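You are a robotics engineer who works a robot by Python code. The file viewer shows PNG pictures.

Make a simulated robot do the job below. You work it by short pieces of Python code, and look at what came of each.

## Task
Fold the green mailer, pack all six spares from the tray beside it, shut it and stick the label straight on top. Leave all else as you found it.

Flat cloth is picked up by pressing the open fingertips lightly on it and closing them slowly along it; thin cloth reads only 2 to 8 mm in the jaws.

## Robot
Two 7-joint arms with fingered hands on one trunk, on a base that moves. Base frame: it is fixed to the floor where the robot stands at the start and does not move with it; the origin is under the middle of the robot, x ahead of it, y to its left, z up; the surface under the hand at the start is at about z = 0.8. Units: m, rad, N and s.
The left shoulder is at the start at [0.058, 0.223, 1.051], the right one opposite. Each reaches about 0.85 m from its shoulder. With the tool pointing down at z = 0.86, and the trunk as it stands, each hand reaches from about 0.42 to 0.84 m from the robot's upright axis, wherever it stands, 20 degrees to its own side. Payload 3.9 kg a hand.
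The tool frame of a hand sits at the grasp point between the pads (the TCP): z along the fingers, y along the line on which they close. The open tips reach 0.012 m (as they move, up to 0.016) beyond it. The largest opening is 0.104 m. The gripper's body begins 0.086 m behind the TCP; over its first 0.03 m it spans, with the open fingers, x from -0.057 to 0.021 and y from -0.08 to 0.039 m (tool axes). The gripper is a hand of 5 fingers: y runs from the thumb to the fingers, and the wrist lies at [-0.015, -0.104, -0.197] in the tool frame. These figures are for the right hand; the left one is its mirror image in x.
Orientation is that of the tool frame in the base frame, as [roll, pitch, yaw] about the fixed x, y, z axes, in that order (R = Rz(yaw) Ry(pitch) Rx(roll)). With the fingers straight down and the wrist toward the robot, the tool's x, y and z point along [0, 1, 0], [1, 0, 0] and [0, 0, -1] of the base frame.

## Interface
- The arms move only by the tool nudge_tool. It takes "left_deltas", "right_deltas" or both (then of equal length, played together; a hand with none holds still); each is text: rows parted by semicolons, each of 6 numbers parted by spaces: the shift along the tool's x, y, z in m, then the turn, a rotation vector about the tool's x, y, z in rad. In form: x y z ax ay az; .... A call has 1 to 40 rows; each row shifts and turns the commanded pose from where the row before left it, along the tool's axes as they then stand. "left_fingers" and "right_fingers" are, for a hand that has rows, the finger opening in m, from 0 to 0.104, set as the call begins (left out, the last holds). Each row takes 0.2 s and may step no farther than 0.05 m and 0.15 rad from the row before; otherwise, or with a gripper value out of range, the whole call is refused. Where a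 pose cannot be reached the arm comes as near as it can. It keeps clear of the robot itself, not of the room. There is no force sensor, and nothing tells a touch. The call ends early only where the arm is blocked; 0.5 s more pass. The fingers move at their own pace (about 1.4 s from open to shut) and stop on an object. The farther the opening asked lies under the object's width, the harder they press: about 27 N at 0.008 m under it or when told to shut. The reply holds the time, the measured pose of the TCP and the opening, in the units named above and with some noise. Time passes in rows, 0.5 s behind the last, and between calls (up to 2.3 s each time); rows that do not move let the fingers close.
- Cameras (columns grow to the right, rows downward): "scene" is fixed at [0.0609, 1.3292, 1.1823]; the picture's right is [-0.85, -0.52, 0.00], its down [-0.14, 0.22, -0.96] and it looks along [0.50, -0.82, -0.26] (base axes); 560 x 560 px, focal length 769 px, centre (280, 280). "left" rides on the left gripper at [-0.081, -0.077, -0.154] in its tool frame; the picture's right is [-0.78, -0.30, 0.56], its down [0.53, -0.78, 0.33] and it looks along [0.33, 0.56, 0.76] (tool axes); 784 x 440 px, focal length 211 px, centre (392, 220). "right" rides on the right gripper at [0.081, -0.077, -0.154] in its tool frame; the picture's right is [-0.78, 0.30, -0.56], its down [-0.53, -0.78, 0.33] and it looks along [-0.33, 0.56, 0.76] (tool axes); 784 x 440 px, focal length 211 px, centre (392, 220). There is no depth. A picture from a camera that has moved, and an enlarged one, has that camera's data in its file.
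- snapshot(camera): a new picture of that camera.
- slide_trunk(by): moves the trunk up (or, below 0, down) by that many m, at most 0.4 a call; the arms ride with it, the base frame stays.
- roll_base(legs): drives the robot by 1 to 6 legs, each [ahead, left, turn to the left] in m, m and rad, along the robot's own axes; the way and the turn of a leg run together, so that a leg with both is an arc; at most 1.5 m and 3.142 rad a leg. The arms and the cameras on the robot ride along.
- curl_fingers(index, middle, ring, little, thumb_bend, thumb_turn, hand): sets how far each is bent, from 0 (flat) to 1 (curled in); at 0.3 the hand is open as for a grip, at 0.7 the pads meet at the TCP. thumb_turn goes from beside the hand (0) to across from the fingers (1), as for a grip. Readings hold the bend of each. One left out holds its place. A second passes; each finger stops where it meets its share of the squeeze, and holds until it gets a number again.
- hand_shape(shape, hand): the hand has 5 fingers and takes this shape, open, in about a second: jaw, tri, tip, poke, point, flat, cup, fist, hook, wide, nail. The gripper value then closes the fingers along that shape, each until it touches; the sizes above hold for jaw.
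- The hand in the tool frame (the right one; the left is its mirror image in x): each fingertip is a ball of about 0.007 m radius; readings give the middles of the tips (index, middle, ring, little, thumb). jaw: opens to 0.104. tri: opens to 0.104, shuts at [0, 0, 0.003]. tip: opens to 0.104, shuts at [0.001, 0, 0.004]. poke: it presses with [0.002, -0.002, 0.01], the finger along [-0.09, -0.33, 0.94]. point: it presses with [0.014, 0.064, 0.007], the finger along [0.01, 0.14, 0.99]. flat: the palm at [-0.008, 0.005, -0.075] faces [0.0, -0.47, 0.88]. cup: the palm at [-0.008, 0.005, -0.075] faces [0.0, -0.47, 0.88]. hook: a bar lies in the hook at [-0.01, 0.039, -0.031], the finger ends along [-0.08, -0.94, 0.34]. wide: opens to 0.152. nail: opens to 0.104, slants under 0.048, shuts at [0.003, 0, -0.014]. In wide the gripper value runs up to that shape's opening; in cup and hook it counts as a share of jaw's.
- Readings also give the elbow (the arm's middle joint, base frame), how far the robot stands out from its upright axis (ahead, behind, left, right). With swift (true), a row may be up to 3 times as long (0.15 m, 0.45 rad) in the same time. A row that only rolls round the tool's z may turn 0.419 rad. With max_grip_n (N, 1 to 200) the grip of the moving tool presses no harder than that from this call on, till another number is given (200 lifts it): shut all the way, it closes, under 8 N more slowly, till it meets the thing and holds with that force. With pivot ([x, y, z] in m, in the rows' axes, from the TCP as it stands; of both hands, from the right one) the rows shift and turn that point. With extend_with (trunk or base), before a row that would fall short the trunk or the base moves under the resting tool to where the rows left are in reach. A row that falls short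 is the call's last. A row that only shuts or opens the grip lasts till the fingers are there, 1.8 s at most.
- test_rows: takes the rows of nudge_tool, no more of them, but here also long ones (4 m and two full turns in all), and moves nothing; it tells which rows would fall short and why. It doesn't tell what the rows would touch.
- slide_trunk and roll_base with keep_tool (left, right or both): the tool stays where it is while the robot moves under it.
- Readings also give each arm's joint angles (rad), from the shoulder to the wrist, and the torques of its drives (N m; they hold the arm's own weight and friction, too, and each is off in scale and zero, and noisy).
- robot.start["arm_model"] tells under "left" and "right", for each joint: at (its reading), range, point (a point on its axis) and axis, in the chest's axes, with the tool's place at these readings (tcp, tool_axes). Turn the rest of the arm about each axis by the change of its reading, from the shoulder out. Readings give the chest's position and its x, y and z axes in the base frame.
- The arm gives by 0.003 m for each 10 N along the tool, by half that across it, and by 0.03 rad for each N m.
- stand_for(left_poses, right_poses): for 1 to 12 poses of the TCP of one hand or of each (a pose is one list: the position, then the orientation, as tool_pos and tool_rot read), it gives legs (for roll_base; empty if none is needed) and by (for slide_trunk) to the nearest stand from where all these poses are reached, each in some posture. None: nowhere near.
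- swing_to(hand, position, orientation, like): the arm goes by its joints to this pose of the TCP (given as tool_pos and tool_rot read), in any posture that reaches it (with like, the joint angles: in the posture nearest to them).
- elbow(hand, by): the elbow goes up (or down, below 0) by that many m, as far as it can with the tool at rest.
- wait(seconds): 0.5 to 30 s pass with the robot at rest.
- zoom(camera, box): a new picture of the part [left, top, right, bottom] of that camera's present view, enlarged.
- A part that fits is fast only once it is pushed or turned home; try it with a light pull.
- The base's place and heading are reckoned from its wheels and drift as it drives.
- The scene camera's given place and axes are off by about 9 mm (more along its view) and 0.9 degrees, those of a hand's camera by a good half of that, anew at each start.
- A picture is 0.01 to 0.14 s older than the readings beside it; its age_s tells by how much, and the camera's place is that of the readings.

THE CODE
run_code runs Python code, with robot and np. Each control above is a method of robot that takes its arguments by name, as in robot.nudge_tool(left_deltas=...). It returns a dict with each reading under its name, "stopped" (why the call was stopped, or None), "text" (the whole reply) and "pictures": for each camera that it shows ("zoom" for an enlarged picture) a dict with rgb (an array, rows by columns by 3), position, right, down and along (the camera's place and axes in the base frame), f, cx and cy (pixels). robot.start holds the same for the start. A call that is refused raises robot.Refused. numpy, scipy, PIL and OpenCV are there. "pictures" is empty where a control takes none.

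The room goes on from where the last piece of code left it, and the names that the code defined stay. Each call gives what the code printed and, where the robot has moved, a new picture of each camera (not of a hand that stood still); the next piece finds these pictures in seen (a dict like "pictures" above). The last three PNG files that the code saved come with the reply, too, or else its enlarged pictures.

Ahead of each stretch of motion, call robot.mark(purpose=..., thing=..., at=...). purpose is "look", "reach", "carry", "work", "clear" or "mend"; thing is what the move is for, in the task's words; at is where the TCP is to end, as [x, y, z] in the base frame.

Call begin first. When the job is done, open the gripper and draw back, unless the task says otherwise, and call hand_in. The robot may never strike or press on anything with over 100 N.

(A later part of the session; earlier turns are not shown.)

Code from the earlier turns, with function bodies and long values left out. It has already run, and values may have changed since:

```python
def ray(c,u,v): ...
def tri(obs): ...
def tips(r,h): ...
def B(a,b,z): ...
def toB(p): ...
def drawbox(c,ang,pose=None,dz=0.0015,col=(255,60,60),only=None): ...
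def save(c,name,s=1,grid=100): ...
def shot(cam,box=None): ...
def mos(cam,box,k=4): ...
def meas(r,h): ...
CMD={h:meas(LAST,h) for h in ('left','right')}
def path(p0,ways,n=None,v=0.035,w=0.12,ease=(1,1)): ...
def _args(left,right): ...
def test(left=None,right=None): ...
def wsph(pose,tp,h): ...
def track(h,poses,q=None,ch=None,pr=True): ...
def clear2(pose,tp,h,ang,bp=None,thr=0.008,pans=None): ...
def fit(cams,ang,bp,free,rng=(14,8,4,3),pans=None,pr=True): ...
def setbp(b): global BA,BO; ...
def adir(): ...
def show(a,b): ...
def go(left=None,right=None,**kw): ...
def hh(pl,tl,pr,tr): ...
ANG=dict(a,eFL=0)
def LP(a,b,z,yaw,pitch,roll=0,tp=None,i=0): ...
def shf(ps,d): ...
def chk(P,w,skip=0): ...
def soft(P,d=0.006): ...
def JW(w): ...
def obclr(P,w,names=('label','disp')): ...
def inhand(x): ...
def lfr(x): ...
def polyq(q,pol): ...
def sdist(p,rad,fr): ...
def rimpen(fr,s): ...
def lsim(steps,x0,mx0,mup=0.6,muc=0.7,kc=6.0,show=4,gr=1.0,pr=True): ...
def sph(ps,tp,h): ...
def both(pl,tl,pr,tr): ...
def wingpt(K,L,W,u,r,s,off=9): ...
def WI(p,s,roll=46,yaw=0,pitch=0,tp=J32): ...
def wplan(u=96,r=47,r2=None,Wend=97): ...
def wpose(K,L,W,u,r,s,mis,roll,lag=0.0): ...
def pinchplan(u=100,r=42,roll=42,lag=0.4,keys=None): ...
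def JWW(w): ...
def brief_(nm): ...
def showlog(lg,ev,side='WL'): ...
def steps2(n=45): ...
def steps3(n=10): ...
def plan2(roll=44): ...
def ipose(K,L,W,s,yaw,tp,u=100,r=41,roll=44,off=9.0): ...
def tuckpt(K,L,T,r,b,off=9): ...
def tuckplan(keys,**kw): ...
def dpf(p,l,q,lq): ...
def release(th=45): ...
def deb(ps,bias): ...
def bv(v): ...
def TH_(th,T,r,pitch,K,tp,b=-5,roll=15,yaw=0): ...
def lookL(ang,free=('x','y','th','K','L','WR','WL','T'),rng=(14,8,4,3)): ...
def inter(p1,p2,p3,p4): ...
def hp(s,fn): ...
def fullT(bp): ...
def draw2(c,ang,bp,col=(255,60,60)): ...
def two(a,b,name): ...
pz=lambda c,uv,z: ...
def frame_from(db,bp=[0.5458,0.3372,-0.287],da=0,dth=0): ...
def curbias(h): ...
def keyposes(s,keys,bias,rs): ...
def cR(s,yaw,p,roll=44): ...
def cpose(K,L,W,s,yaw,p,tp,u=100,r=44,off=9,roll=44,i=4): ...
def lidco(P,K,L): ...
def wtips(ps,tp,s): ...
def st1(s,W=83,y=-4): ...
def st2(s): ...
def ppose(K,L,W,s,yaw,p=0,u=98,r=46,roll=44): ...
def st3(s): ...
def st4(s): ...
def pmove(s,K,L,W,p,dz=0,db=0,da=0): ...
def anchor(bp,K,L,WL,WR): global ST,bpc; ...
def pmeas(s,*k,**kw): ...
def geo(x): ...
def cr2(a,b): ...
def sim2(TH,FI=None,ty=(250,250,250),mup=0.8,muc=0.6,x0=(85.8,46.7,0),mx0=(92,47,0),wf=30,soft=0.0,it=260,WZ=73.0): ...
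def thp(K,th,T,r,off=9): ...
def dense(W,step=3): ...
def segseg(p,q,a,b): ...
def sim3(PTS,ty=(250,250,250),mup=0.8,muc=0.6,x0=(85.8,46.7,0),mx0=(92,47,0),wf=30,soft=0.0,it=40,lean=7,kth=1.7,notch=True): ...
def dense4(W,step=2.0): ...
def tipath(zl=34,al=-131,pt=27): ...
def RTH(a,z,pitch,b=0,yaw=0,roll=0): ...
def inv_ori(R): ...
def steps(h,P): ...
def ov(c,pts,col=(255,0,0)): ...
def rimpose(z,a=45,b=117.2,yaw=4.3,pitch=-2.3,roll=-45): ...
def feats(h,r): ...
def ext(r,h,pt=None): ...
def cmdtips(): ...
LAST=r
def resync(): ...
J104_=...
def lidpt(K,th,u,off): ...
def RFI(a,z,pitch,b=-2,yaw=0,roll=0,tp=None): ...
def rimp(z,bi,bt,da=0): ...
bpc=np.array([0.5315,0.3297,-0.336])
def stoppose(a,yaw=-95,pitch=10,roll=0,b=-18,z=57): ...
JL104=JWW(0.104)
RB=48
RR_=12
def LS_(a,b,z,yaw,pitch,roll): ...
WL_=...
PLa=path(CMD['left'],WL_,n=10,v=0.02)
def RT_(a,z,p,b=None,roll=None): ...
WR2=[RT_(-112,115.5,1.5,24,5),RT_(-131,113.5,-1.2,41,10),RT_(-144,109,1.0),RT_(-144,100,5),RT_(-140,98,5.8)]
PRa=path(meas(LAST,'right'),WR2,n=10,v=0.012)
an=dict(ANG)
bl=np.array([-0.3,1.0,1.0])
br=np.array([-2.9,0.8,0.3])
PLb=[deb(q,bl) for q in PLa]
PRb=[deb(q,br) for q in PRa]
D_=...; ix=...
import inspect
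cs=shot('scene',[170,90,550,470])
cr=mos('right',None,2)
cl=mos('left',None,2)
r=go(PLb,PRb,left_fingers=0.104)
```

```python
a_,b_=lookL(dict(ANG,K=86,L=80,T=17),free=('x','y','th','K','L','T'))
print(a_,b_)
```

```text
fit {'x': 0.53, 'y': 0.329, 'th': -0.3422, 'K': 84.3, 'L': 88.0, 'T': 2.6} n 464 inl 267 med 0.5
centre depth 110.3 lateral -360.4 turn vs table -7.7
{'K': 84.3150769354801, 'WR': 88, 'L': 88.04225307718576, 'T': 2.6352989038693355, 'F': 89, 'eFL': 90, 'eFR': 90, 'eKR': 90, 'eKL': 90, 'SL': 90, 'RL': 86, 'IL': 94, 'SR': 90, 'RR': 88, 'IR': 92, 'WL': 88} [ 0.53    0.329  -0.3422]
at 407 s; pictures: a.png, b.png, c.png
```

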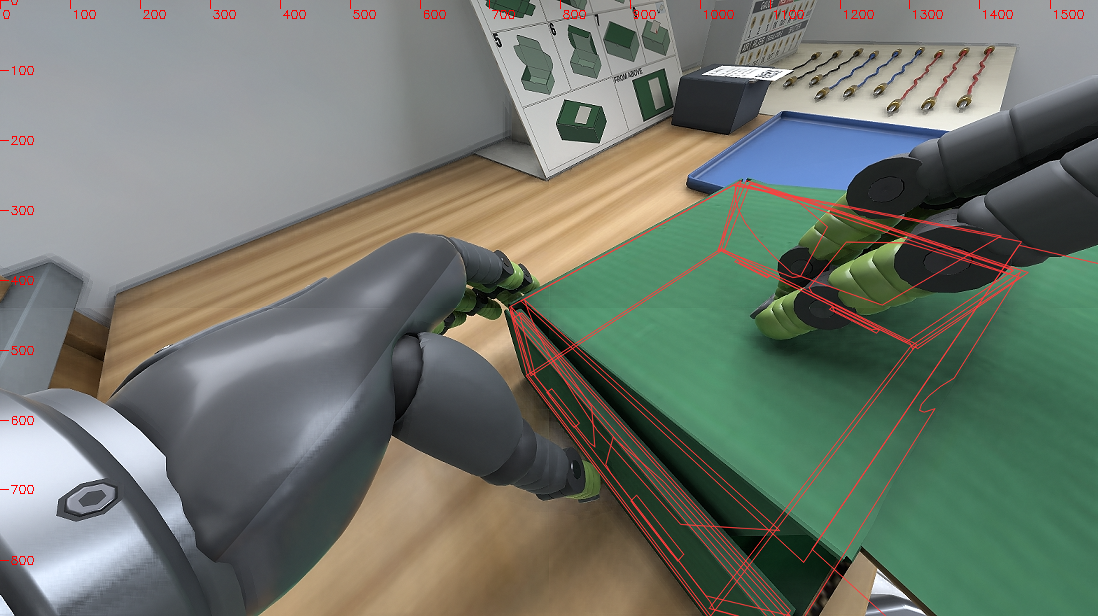

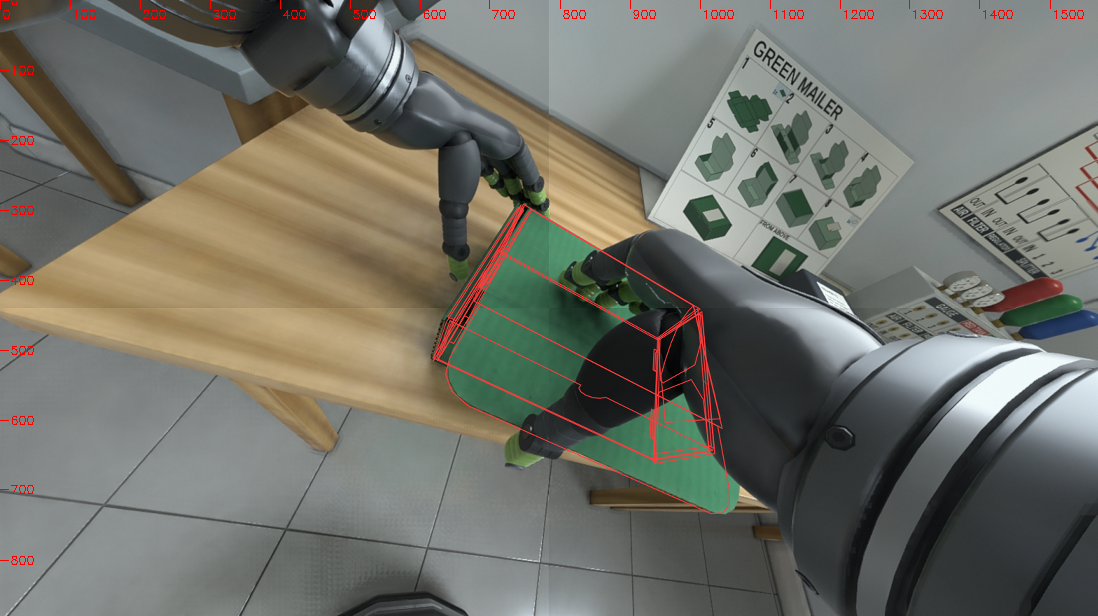

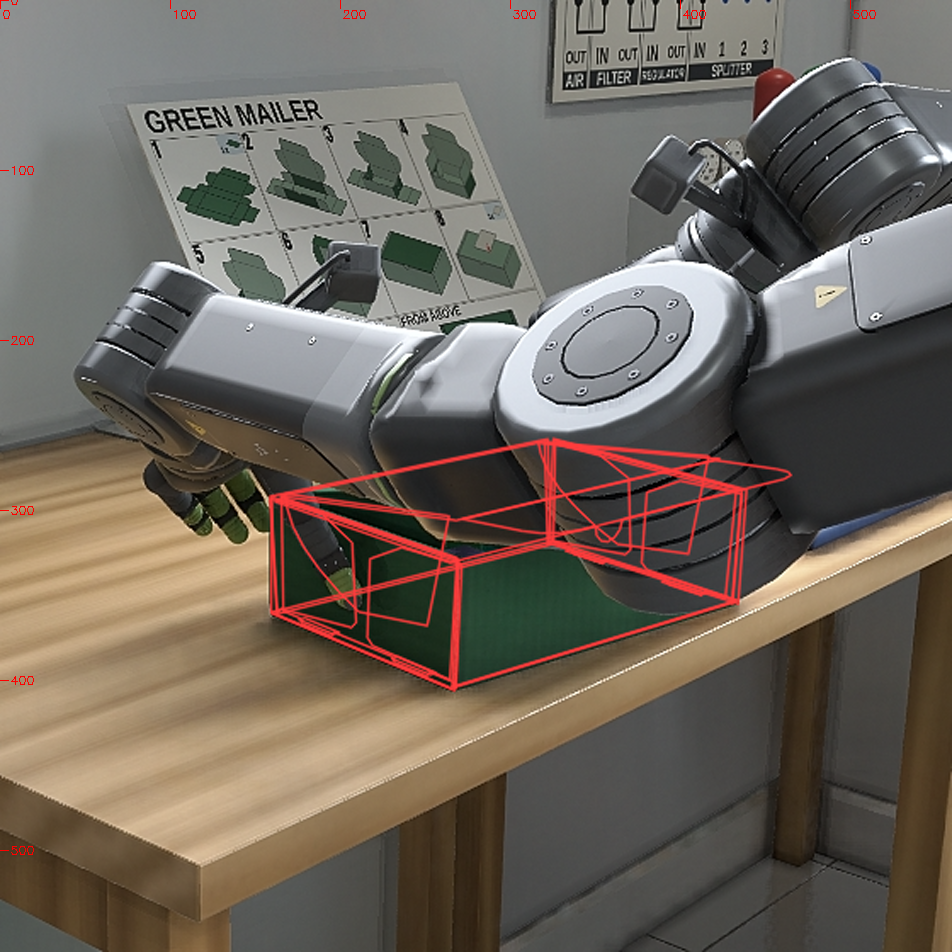

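```python
for K0,L0,T0 in((85.5,82.3,13),(87,80.5,15)):
    a_,b_=fit([cl,cr,cs],dict(ANG,K=K0,L=L0,T=T0),bpc,['x','y','th','K','L','T'],rng=(6,4,3),pans=['F','K','L','T','WL','WR','SR','SL'])
    print(180-a_['K']-a_['L'])
show(a_,b_)
```

```text
fit {'x': 0.53, 'y': 0.3291, 'th': -0.3414, 'K': 84.1, 'L': 84.8, 'T': 20.3} n 467 inl 263 med 0.73
11.18875190013786
fit {'x': 0.53, 'y': 0.3291, 'th': -0.3414, 'K': 83.9, 'L': 85.2, 'T': 18.3} n 470 inl 262 med 0.71
10.820638587284563
at 407 s; pictures: a.png, b.png, c.png
```

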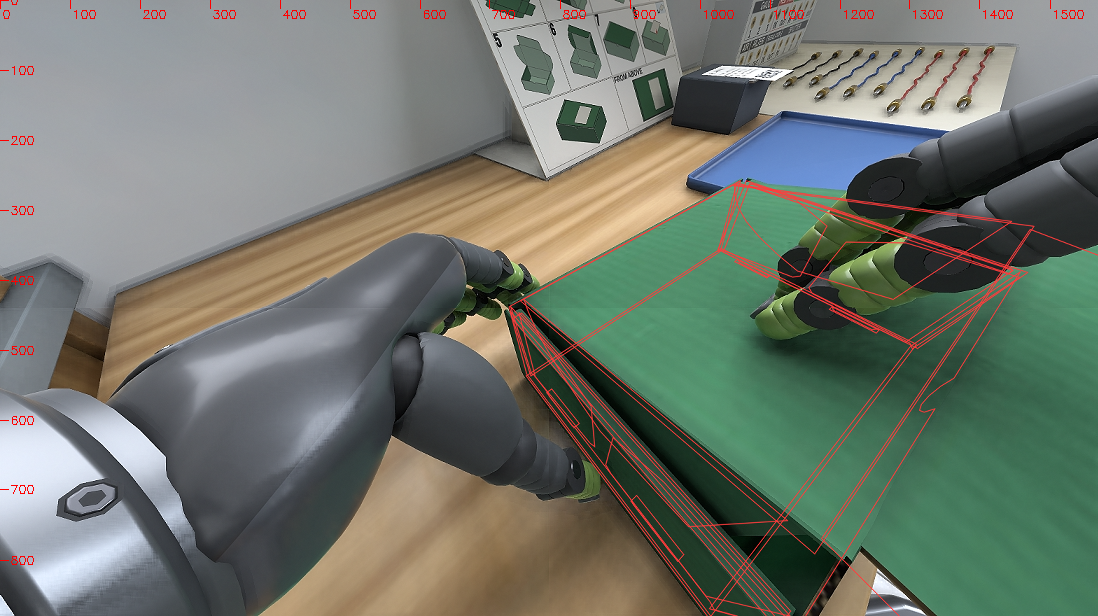

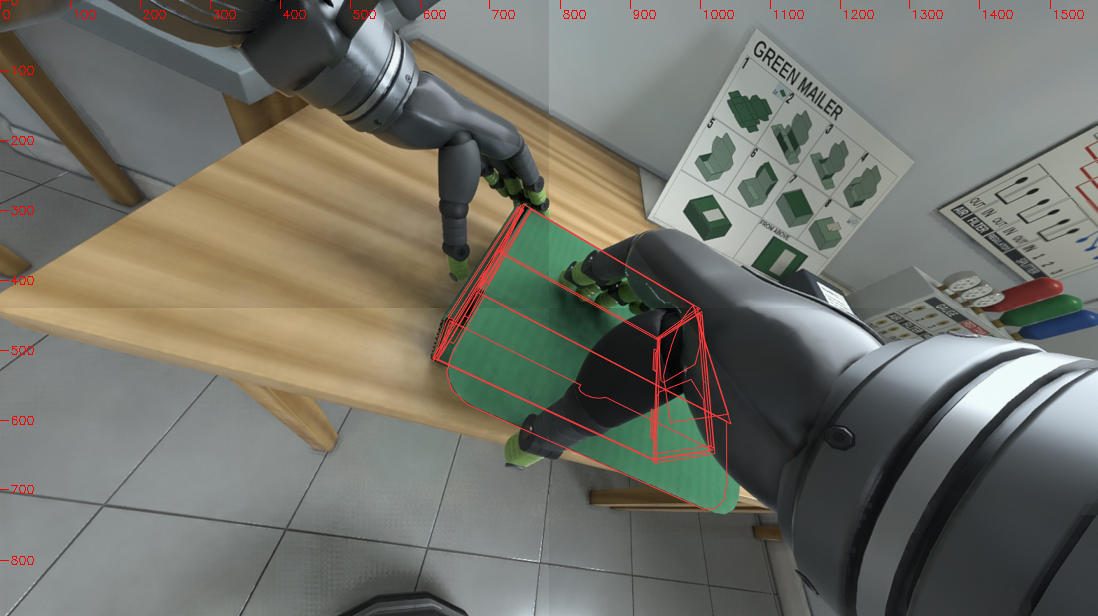

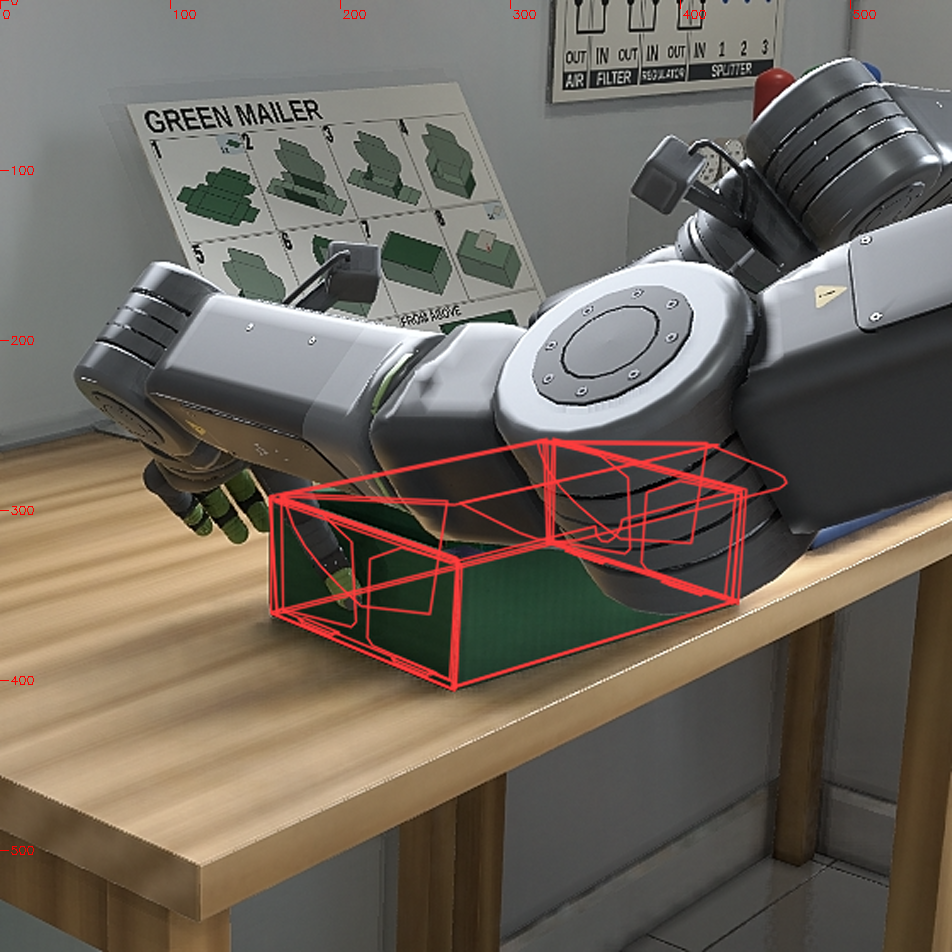

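```python
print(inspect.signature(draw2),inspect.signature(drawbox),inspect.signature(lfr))
zl=shot('left',[520,300,720,440]);zr=shot('right',[290,210,550,390])
an=dict(ANG,K=84.3,L=82.2,T=12)
bq=np.array([0.530,0.3291,-0.3414])
save(drawbox(zl,an,bq),'a.png',1.3);save(drawbox(zr,an,bq),'b.png',1.3)
```

```text
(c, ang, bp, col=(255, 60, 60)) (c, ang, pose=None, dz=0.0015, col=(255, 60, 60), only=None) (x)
at 409 s; pictures: a.png, b.png
```

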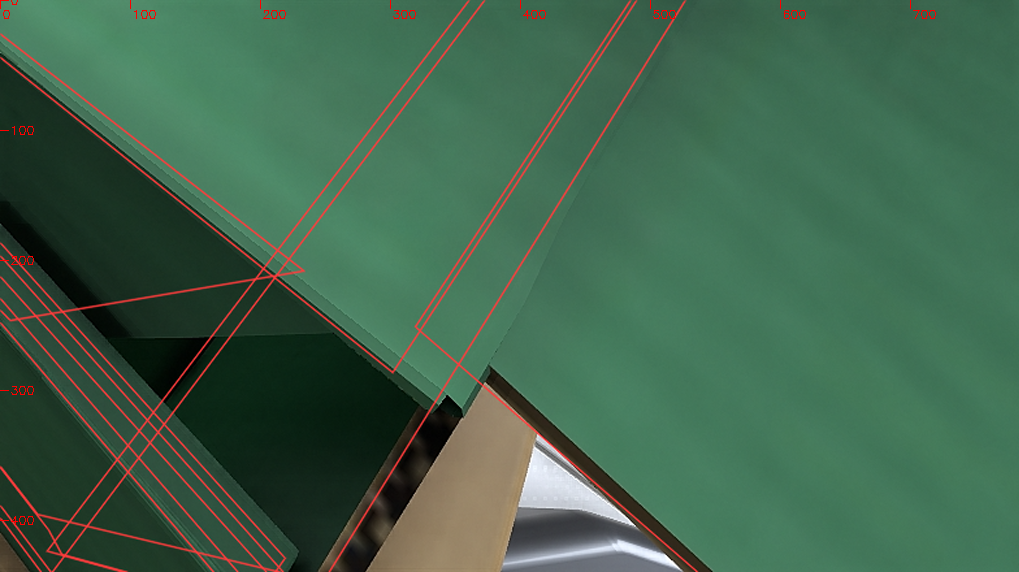

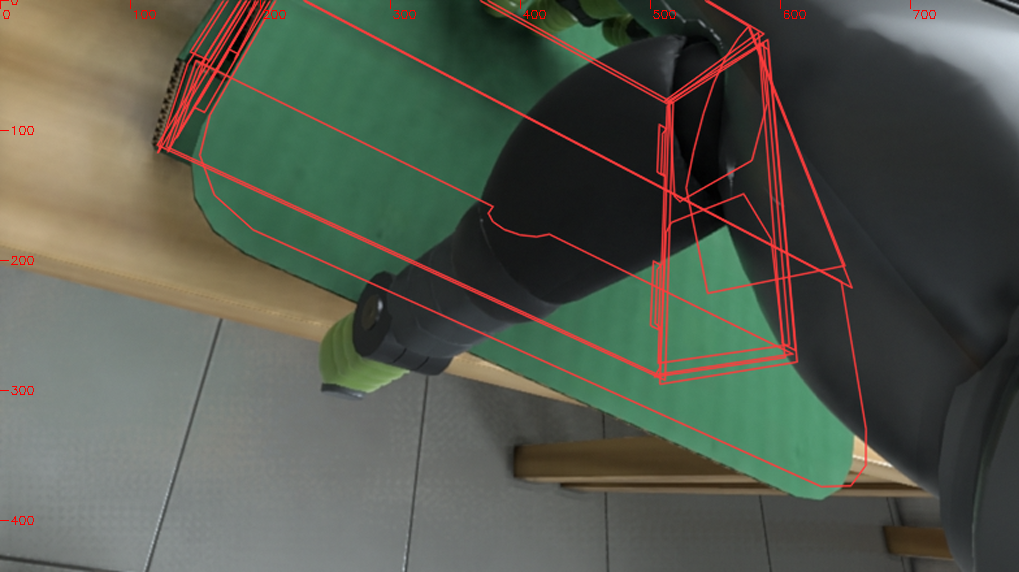

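```python
a_,b_=fit([zl,zr,cl,cr],dict(ANG,K=89,L=78,T=15),bq,['K','L','T'],rng=(10,6,4,3),pans=['L','T'])
print(180-a_['K']-a_['L'])
save(drawbox(zl,a_,bq),'a.png',1.3);save(drawbox(zr,a_,bq),'b.png',1.3);save(drawbox(cl,a_,bq),'c.png',0.8)
print(geo(np.radians([a_['K'],a_['L'],a_['T']])))
```

```text
fit {'K': 85.1, 'L': 84.6, 'T': 10.6} n 188 inl 122 med 0.38
10.334020277061498
(array([82.3285, 71.9425]), array([-0.9838,  0.1794]), array([-64.7464,  98.7608]), array([-1.    , -0.0055]), array([-0.0055,  1.    ]), array([0.1794, 0.9838]))
at 409 s; pictures: a.png, b.png, c.png
```

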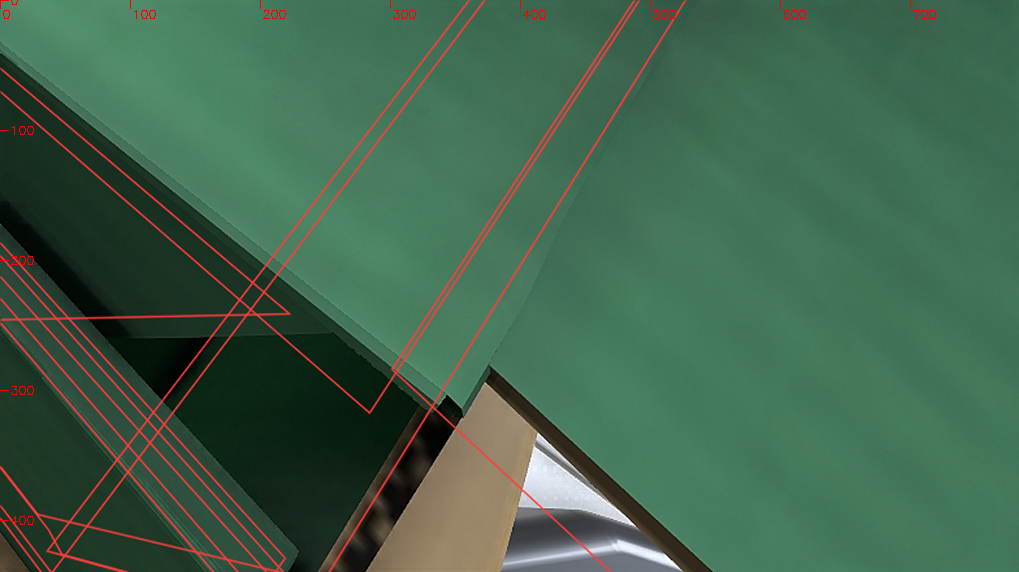

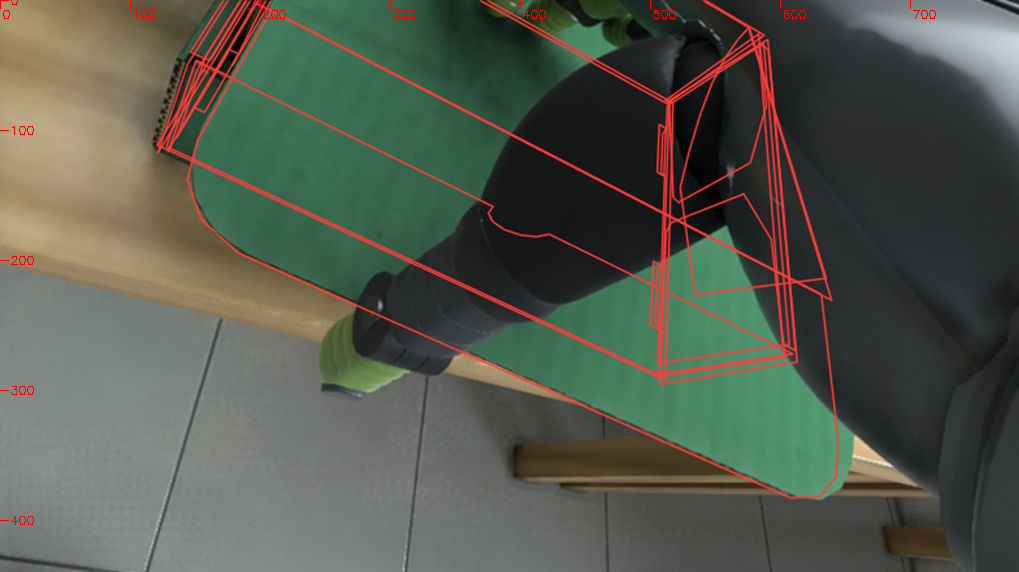

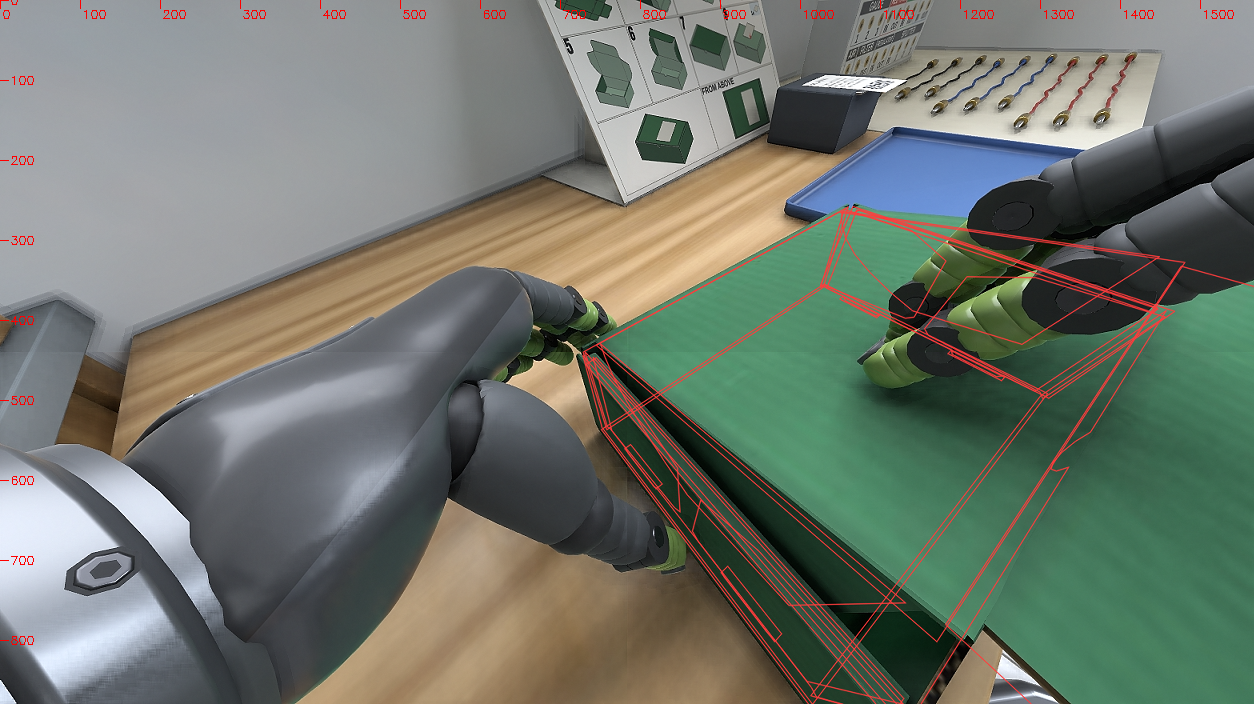

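```python
zr2=shot('right',[300,190,400,290]);save(zr2,'a.png',1.3)
zl2=shot('left',[330,190,410,250]);save(zl2,'b.png',1.3)
setbp(bq) if False else None
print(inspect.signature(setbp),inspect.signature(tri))
for bb in(107,):
    o,d=zl['position'],ray(zl,356,312)
    d=np.array(d[1] if isinstance(d,tuple) else d)
    for t in np.arange(0.10,0.2,0.005): print(round(t,3),(toB(o+t*d/np.linalg.norm(d))*1000).round(1))
```

```text
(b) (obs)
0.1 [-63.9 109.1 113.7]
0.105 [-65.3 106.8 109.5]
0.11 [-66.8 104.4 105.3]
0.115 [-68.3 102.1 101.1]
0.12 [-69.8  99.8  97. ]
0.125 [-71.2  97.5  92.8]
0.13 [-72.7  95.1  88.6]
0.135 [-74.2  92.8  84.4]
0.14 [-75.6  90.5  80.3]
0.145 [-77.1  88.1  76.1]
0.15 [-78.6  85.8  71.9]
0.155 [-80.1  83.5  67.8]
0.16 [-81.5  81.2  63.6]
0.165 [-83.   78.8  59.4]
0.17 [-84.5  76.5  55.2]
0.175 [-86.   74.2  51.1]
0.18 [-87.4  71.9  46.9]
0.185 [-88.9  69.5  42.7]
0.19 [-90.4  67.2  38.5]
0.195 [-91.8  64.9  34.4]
at 412 s; pictures: a.png, b.png
```

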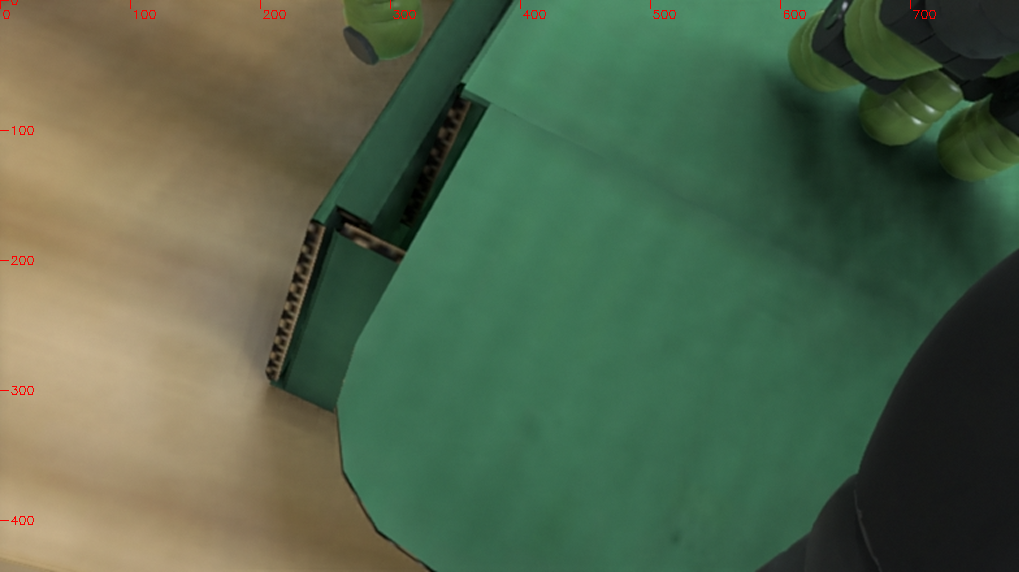

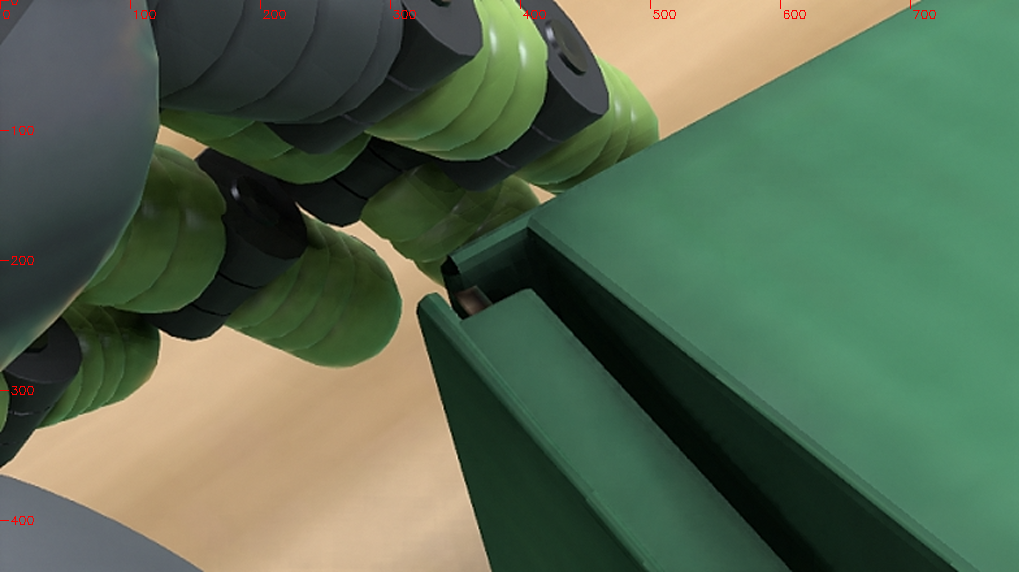

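```python
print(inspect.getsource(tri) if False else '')
P=tri([(zl,378,282),(zr2,376,78)]);print(P)
P0=P[0] if isinstance(P,tuple) else P
print((toB(P0)*1000).round(1))
for T in (12,16,20):
    an=dict(ANG,K=87.2,L=78.8,T=T)
    save(drawbox(zr,an,bpc),'t%d.png'%T,1.0)
```

```text
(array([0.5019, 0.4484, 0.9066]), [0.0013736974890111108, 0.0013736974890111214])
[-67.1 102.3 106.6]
at 412 s; pictures: t12.png, t16.png, t20.png
```

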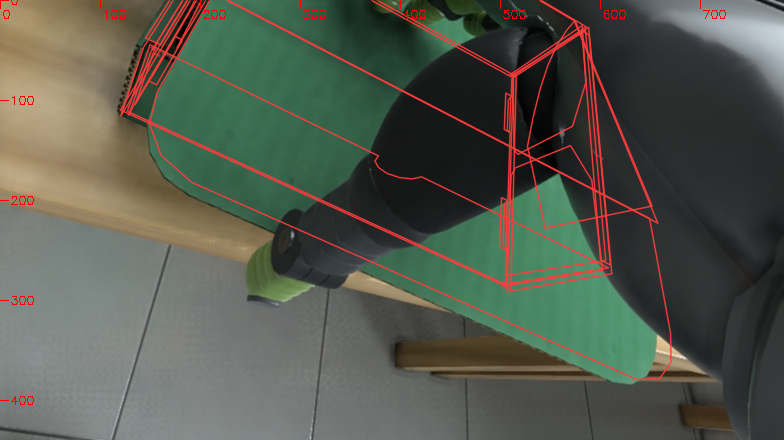

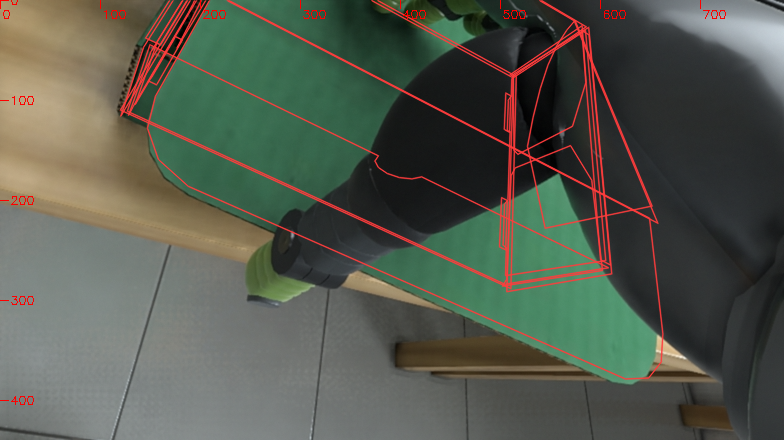

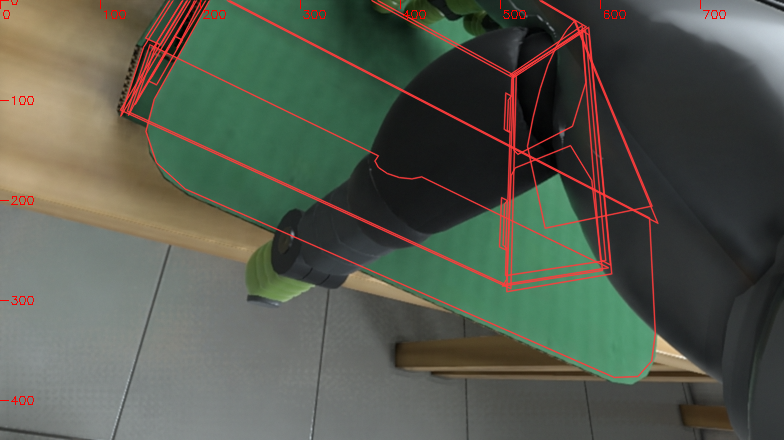

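```python
def runs(W,cases,x0=(88,79,17),mx0=(92,80,34),lean=4.5):
    P,ix=dense4(W)
    for ty,mup,wf,kth in cases:
        lg=sim3(P,ty=ty,mup=mup,x0=x0,mx0=mx0,wf=wf,kth=kth,lean=lean)
        print(ty,mup,wf,kth,'peak',max([l[3].get('th',(0,0))[1] for l in lg]))
        for i,w in zip(ix,W): print('   ',w[:3],lg[i][0],lg[i][1],lg[i][2],lg[i][3])
W=[(-141.3,96.8,3.3,118),(-130,95,5,118),(-122,92,8.5,118),(-115,89,12,118),(-105,86,18,118),(-90,84,24,118),(-75,83.5,28,118),(-63,83.5,30,118)]
runs(W,[((250,250,160),0.8,30,1.3),((250,350,160),0.4,30,1.3),((250,200,200),0.4,100,1.3)])
```

```text
(250, 250, 160) 0.8 30 1.3 peak 7.2
    (-141.3, 96.8, 3.3) [88.1 79.1 17. ] 12.8 [-131.9  100.5] {'fi': (107, 2.1, 0.12)}
    (-130, 95, 5) [84.1 81.1 20.3] 14.8 [-125.7  103.7] {'th': (72, 3.9, -0.11), 'fi': (101, 2.4, 0.73)}
    (-122, 92, 8.5) [84.  77.8 33.8] 18.1 [-121.   100.8] {'th': (71, 7.2, -0.19), 'fi': (96, 1.9, 0.65)}
    (-115, 89, 12) [84.1 74.2 49.3] 21.7 [-112.9   97. ] {'th': (71, 5.4, -0.18), 'fi': (93, 2.2, 0.65)}
    (-105, 86, 18) [84.1 70.6 65.1] 25.3 [-101.5   94.2] {'th': (70, 2.9, -0.57)}
    (-90, 84, 24) [84.1 67.2 81.8] 28.7 [-86.6  91.7] {'th': (69, 2.4, -0.71)}
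    (-75, 83.5, 28) [84.1 64.5 96.4] 31.4 [-71.5  90.9] {'th': (69, 2.2, -0.8)}
    (-63, 83.5, 30) [ 84.1  62.8 107.2] 33.1 [-59.5  91. ] {'th': (68, 2.1, -0.8)}
(250, 350, 160) 0.4 30 1.3 peak 6.3
    (-141.3, 96.8, 3.3) [88.3 78.7 17. ] 13.0 [-132.2  101.1] {'fi': (106, 2.7, 0.4)}
    (-130, 95, 5) [84.2 80.9 23.1] 14.9 [-125.3  101.1] {'th': (69, 3.4, -0.21), 'fi': (101, 3.3, 0.37)}
    (-122, 92, 8.5) [84.1 77.7 36.7] 18.2 [-120.   98.] {'th': (69, 6.3, -0.2), 'fi': (96, 2.4, 0.32)}
    (-115, 89, 12) [84.1 74.2 51.7] 21.7 [-111.7   94.6] {'th': (68, 4.4, -0.27), 'fi': (93, 2.0, 0.33)}
    (-105, 86, 18) [84.1 69.1 62.3] 26.7 [-102.9  101.3] {'th': (77, 2.5, -0.4)}
    (-90, 84, 24) [84.1 63.  70.7] 32.9 [-93.3 113.1] {'th': (92, 2.5, -0.4)}
    (-75, 83.5, 28) [84.1 57.  77.7] 38.9 [-83.4 124.8] {'th': (105, 2.4, -0.4)}
    (-63, 83.5, 30) [84.1 52.2 80.9] 43.7 [-76.3 136. ] {'th': (117, 2.3, -0.4)}
(250, 200, 200) 0.4 100 1.3 peak 7.7
    (-141.3, 96.8, 3.3) [88.  79.3 17. ] 12.7 [-131.8  100.3] {'fi': (107, 1.8, -0.1)}
    (-130, 95, 5) [84.1 81.2 21.7] 14.7 [-125.6  101.8] {'th': (70, 3.8, -0.21), 'fi': (101, 2.1, 0.36)}
    (-122, 92, 8.5) [84.  78.4 33.6] 17.6 [-121.3   99.1] {'th': (69, 7.7, -0.24)}
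    (-115, 89, 12) [84.  74.7 49.5] 21.3 [-113.    95.4] {'th': (69, 5.8, -0.27), 'fi': (93, 0.1, 0.09)}
    (-105, 86, 18) [84.1 71.5 64.4] 24.4 [-102.3   91.8] {'th': (68, 4.5, -0.37)}
    (-90, 84, 24) [84.1 67.5 80.7] 28.4 [-87.6  91.5] {'th': (69, 3.7, -0.4)}
    (-75, 83.5, 28) [84.1 62.9 91.6] 33.0 [-75.6  97.9] {'th': (76, 3.3, -0.4)}
    (-63, 83.5, 30) [84.1 58.6 97.1] 37.3 [-68.  106.4] {'th': (86, 3.1, -0.4)}
at 412 s; pictures: none, as the robot has not moved
```

```python
from scipy.optimize import fsolve,brentq
def nomi(ta,tz,K=84.2):
    f=lambda x:(lambda g:g[2]+65*g[3]-[ta,tz])(geo(np.radians([K,x[0],x[1]])))
    L,T=fsolve(f,[70,70]);return K,L,T
def pitch_for(a,z,K,L,D=118,gap=0):
    H,eu,C,et,no,nl=geo(np.radians([K,L,0]))
    return brentq(lambda p:(np.array([a,z])+D*np.array([np.cos(np.radians(p)),np.sin(np.radians(p))])-H)@nl-8.7-gap,-20,70)
W=[(-141.3,96.8,3.3,118),(-130,95,4.5,118)]
for a,z,ta,tz in[(-122,92,-121,99),(-115,89,-112.5,95),(-105,86,-100,90),(-90,84,-84,86),(-75,83.5,-68.5,85),(-68,83.5,-61,85)]:
    K,L,T=nomi(ta,tz);p=pitch_for(a,z,K,L);W.append((a,z,round(p,1),118))
    print(a,z,round(L,1),round(T,1),round(180-K-L,1),round(p,1),clear2(RT_(a+3,z,p+2.5),J104_,'right',dict(ANG,K=K,L=L,T=T),bp=bpc))
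runs(W,[((250,250,160),0.8,30,1.3),((250,350,160),0.4,30,1.3),((250,200,200),0.4,100,1.3),((250,350,160),1.2,30,1.3)])
```

```text
-122 92 77.9 34.8 17.9 8.6 ['L:middle3- 1.1', 'T:thumb3- -8.3']
-115 89 74.3 50.5 21.5 12.2 ['L:middle3- 1.2', 'T:thumb3+ -7.5']
-105 86 71.1 67.6 24.7 14.5 ['L:middle3- 1.2', 'T:thumb3- -6.4']
-90 84 68.3 85.1 27.5 13.9 ['F:thumb3- 6.3', 'L:middle3- 1.3', 'T:thumb3- -5.2']
-75 83.5 66.0 99.8 29.8 11.1 ['F:thumb3+ 4.0', 'L:middle3- 1.4', 'T:thumb3- -5.3']
-68 83.5 65.2 106.6 30.6 9.4 ['F:thumb3+ 7.8', 'L:middle3- 1.5', 'T:thumb3- -5.0']
(250, 250, 160) 0.8 30 1.3 peak 6.7
    (-141.3, 96.8, 3.3) [88.1 79.1 17. ] 12.8 [-131.9  100.5] {'fi': (107, 2.1, 0.12)}
    (-130, 95, 4.5) [84.1 81.6 20. ] 14.3 [-126.   102.2] {'th': (71, 4.3, -0.07), 'fi': (101, 2.8, 0.75)}
    (-122, 92, 8.6) [84.  77.8 35.3] 18.2 [-120.5   99.4] {'th': (70, 6.7, -0.2), 'fi': (96, 1.6, 0.54)}
    (-115, 89, 12.2) [84.1 74.1 50.7] 21.8 [-112.1   95.9] {'th': (70, 4.7, -0.25), 'fi': (93, 1.4, 0.58)}
    (-105, 86, 14.5) [84.1 71.  65.6] 24.9 [-101.3   92.5] {'th': (69, 3.6, -0.3), 'fi': (86, 1.2, 0.67)}
    (-90, 84, 13.9) [84.1 67.7 82.7] 28.2 [-85.9  89.6] {'th': (69, 3.6, -0.08), 'fi': (71, 2.8, 0.77)}
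    (-75, 83.5, 11.1) [84.1 65.  98. ] 31.0 [-69.9  88.9] {'th': (70, 3.3, 0.04), 'fi': (54, 3.6, 0.79)}
    (-68, 83.5, 9.4) [ 84.1  63.9 104.8] 32.0 [-62.4  89. ] {'th': (70, 3.0, 0.01), 'fi': (46, 3.3, 0.79)}
(250, 350, 160) 0.4 30 1.3 peak 6.2
    (-141.3, 96.8, 3.3) [88.3 78.7 17. ] 13.0 [-132.2  101.1] {'fi': (106, 2.7, 0.4)}
    (-130, 95, 4.5) [84.2 81.4 22. ] 14.5 [-125.7  100.7] {'th': (69, 4.0, -0.12), 'fi': (101, 3.7, 0.38)}
    (-122, 92, 8.6) [84.1 77.6 37.2] 18.3 [-119.8   97.7] {'th': (68, 6.1, -0.21), 'fi': (96, 2.2, 0.31)}
    (-115, 89, 12.2) [84.1 74.1 52.2] 21.8 [-111.3   94.4] {'th': (68, 4.0, -0.34), 'fi': (93, 1.4, 0.3)}
    (-105, 86, 14.5) [84.1 71.  66.5] 24.9 [-100.7   91.6] {'th': (68, 3.1, -0.4), 'fi': (86, 1.0, 0.32)}
    (-90, 84, 13.9) [84.1 67.7 83.4] 28.1 [-85.3  88.9] {'th': (68, 3.2, -0.23), 'fi': (71, 2.3, 0.38)}
    (-75, 83.5, 11.1) [84.1 65.1 98.5] 30.8 [-69.6  88.1] {'th': (69, 3.0, -0.13), 'fi': (54, 3.0, 0.39)}
    (-68, 83.5, 9.4) [ 84.1  64.1 105.1] 31.8 [-62.2  88.3] {'th': (69, 2.8, -0.18), 'fi': (46, 2.7, 0.4)}
(250, 200, 200) 0.4 100 1.3 peak 7.9
    (-141.3, 96.8, 3.3) [88.  79.3 17. ] 12.7 [-131.8  100.3] {'fi': (107, 1.8, -0.1)}
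    (-130, 95, 4.5) [84.1 81.6 21.1] 14.2 [-125.9  100.9] {'th': (69, 4.2, -0.14), 'fi': (101, 2.6, 0.37)}
    (-122, 92, 8.6) [84.  78.6 33.6] 17.4 [-121.4   98.2] {'th': (69, 7.9, -0.23)}
    (-115, 89, 12.2) [84.  74.8 49.8] 21.1 [-112.8   94.5] {'th': (68, 5.7, -0.27)}
    (-105, 86, 14.5) [84.1 71.6 65.1] 24.3 [-101.8   91.1] {'th': (68, 4.6, -0.29)}
    (-90, 84, 13.9) [84.1 68.2 82.5] 27.7 [-86.2  88.3] {'th': (68, 4.2, -0.15), 'fi': (71, 1.0, 0.36)}
    (-75, 83.5, 11.1) [84.1 65.6 97.8] 30.4 [-70.4  87.4] {'th': (68, 4.0, -0.01), 'fi': (54, 2.0, 0.39)}
    (-68, 83.5, 9.4) [ 84.1  64.6 104.5] 31.4 [-62.9  87.4] {'th': (68, 3.7, 0.0), 'fi': (46, 1.7, 0.4)}
(250, 350, 160) 1.2 30 1.3 peak 6.7
    (-141.3, 96.8, 3.3) [88.3 78.7 17. ] 13.0 [-132.1  101.1] {'fi': (106, 2.7, 0.41)}
    (-130, 95, 4.5) [84.1 81.4 19.9] 14.5 [-125.9  103.1] {'th': (72, 4.1, -0.07), 'fi': (101, 3.9, 1.14)}
    (-122, 92, 8.6) [84.  77.6 34.9] 18.3 [-120.6  100.3] {'th': (71, 6.7, -0.21), 'fi': (96, 2.4, 0.94)}
    (-115, 89, 12.2) [84.1 74.  50.3] 21.9 [-112.3   96.7] {'th': (70, 4.7, -0.26), 'fi': (93, 2.2, 0.98)}
    (-105, 86, 14.5) [84.1 70.8 65.2] 25.1 [-101.5   93.3] {'th': (70, 3.7, -0.3), 'fi': (86, 1.9, 1.08)}
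    (-90, 84, 13.9) [84.1 67.5 82.4] 28.5 [-86.   90.5] {'th': (70, 3.7, -0.08), 'fi': (71, 3.6, 1.16)}
    (-75, 83.5, 11.1) [84.1 64.7 97.8] 31.2 [-70.1  89.7] {'th': (70, 3.3, 0.03), 'fi': (54, 4.5, 1.18)}
    (-68, 83.5, 9.4) [ 84.1  63.6 104.6] 32.3 [-62.5  89.9] {'th': (71, 3.0, -0.01), 'fi': (46, 4.1, 1.19)}
at 412 s; pictures: none, as the robot has not moved
```

```python
for (a,z,p,_),(ta,tz) in zip(W[2:],[(-121,99),(-112.5,95),(-100,92),(-85,89),(-69.5,88),(-62,88)]):
    K,L,T=nomi(ta,tz);ps=RT_(a,z,p+2.5);P,rad,l=wsph(ps,J104_,'right');Q=np.array([toB(x) for x in P])*1000
    H,eu,C,et,no,nl=geo(np.radians([K,L,T]));o=[]
    for q,rd,n in zip(Q,rad,l):
        if 'thumb3' in n or 'middle3' in n: continue
        d=min(segseg(H,C,q[[0,2]],q[[0,2]]+[0,1e-3])[0],segseg(C,C+65*et,q[[0,2]],q[[0,2]]+[0,1e-3])[0])-rd*1000-1.5
        o.append((round(d,1),n))
    print(a,sorted(o)[:6])
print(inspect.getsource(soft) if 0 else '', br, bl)
ps=RT_(-140,98,5.8);print((np.array([toB(x) for x in wtips(ps,J104_,-1)])*1000).round(1))
print((np.array([toB(x) for x in wtips(CMD['right'],J104_,-1)])*1000).round(1))
```

```text
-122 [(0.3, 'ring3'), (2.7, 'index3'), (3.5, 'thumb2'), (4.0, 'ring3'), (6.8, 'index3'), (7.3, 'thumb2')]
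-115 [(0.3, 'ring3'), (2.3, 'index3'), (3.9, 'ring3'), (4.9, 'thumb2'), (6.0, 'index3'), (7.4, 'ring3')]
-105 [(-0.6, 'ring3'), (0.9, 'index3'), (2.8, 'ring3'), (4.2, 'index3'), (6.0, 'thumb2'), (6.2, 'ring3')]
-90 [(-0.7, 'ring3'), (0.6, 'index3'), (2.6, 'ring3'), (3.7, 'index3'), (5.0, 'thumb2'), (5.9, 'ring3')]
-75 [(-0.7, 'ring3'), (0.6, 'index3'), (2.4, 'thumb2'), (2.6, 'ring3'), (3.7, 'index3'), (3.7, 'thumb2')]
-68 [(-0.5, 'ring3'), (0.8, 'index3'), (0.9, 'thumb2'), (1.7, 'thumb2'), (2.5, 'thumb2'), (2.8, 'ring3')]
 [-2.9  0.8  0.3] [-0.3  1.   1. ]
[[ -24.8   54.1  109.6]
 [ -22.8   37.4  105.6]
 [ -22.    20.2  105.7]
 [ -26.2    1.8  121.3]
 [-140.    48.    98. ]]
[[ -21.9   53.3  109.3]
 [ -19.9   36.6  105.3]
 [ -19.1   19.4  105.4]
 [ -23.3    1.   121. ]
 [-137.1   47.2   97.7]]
at 412 s; pictures: none, as the robot has not moved
```

```python
br=np.array([-3.3,0.8,-0.4])
WS=[deb(RT_(a,z,p+2.4),br) for a,z,p,_ in W]
PR=[WS[1],path(WS[1],[WS[2]],n=2)[0],WS[2],WS[3],path(WS[3],[WS[4]],n=2)[0],WS[4]]
PR=[path(CMD['right'],[WS[1]],n=2)[0]]+PR
l1=shf(CMD['left'],-adir()*0.0055)
PL=[path(CMD['left'],[l1],n=2)[0]]+[l1]*(len(PR)-1)
t_=test(PL,PR)
robot.mark(purpose='work',thing="fold the mailer's tuck flap down",at=[float(x) for x in PR[-1][0]])
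r=go(PL,PR)
for h in('left','right'): print(h,ext(r,h))
```

```text
every row is in reach
left fingertips at the last pose, as now bent (base frame): [[0.649, 0.383, 0.86], [0.658, 0.393, 0.85], [0.669, 0.405, 0.843], [0.68, 0.426, 0.851], [0.561, 0.46, 0.841]]
right fingertips at the last pose, as now bent (base frame): [[0.558, 0.378, 0.919], [0.554, 0.362, 0.915], [0.549, 0.346, 0.916], [0.537, 0.329, 0.93], [0.449, 0.408, 0.886]]
t 415.8 stopped None
left B [ 43.5 115.5  50.7] err mm [3.5 1.7 0.5] rot [-0.003 -0.    -0.006] w 0.0938 q [ 1.15  0.31 -0.95  0.8   1.74 -0.96 -0.35] el [0.3  0.7  1.01]
   bend [0.33, 0.3, 0.3, 0.31, 0.35, 0.97] tipsB [[95.9, 91.4, 60.2], [103.0, 103.4, 49.2], [107.4, 117.6, 43.1], [111.8, 141.4, 51.3], [-12.2, 133.8, 41.7]]
right B [-50.   46.7 104.2] err mm [-4.1 -0.1 -1. ] rot [ 0.018 -0.013 -0.004] w 0.0999 q [ 1.37  0.32 -1.56  1.83  0.37 -1.58  1.82] el [0.28 0.09 1.07]
   bend [0.3, 0.3, 0.3, 0.3, 0.0, 0.98] tipsB [[6.6, 54.5, 119.4], [8.8, 37.1, 113.8], [9.5, 21.1, 116.1], [3.8, 1.2, 130.3], [-105.6, 47.1, 87.2]]
EXTRA ["left joints allow a turn about the tool's z of: [0.349, -1.745]", "right joints allow a turn about the tool's z of: [1.571, -1.396]"]
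left (array([ 6.8,  1.1, -1.1]), array([-1.31, -0.73, -0.25,  1.98,  0.08, -1.43, -0.12]))
right (array([-5.4, -0.5,  0.1]), array([ 1.72,  1.77,  0.21, -1.92, -0.73, -0.24,  0.23]))
at 416 s; pictures: scene, right, left
```

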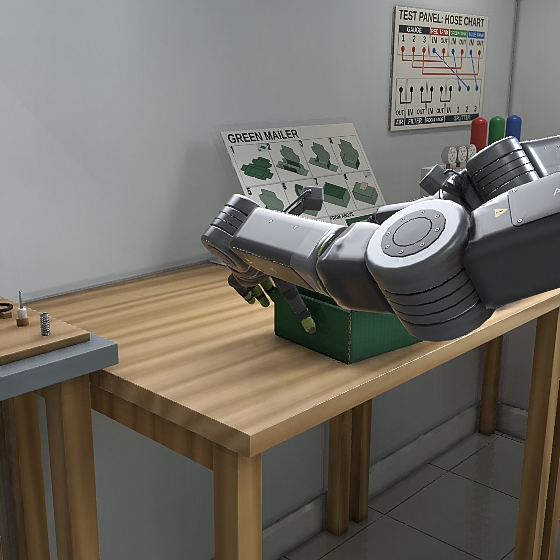

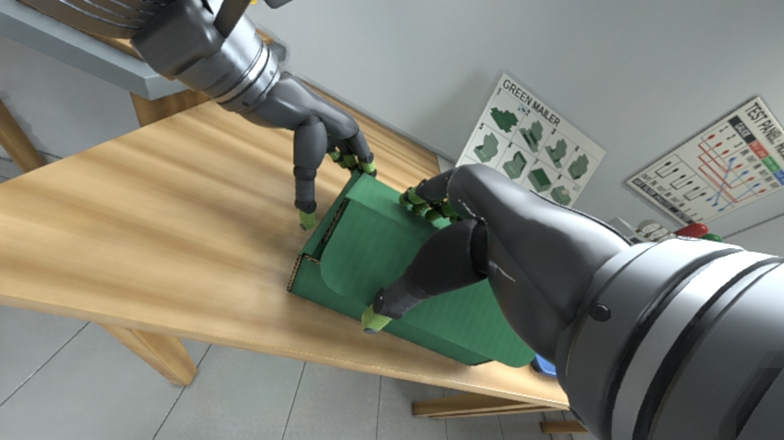

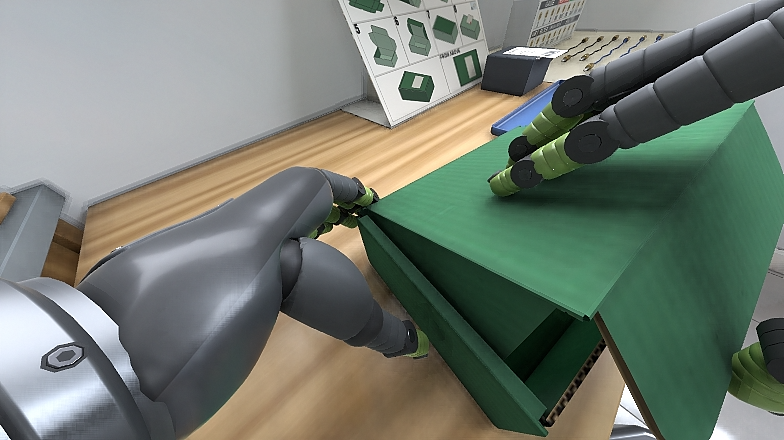

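```python
bq=np.r_[B(0.004,0,0)[:2],bpc[2]]
cl,cr,cs=mos('left',None,2),mos('right',None,2),shot('scene',[170,90,550,470])
a_,b_=fit([cl,cr,cs],dict(ANG,K=84.2,L=71,T=60),bq,['x','y','th'],rng=(14,8,4,3),pans=['F','SL','SR'])
a_,b_=fit([cl,cr],dict(ANG,K=84.2,L=71,T=60),b_,['L','T'],rng=(24,14,8,4,3),pans=['L','T'])
print(toB(np.r_[b_[:2],0.8])*1000,np.degrees(b_[2]-bpc[2]),180-a_['K']-a_['L'])
show(a_,b_)
```

```text
fit {'x': 0.5331, 'y': 0.3285, 'th': -0.3023} n 238 inl 173 med 0.27
fit {'L': 76.4, 'T': 55.0} n 140 inl 44 med 1.94
[ 1.89   -0.5707  0.    ] 1.9295290969911572 19.426730662173853
at 419 s; pictures: a.png, b.png, c.png
```

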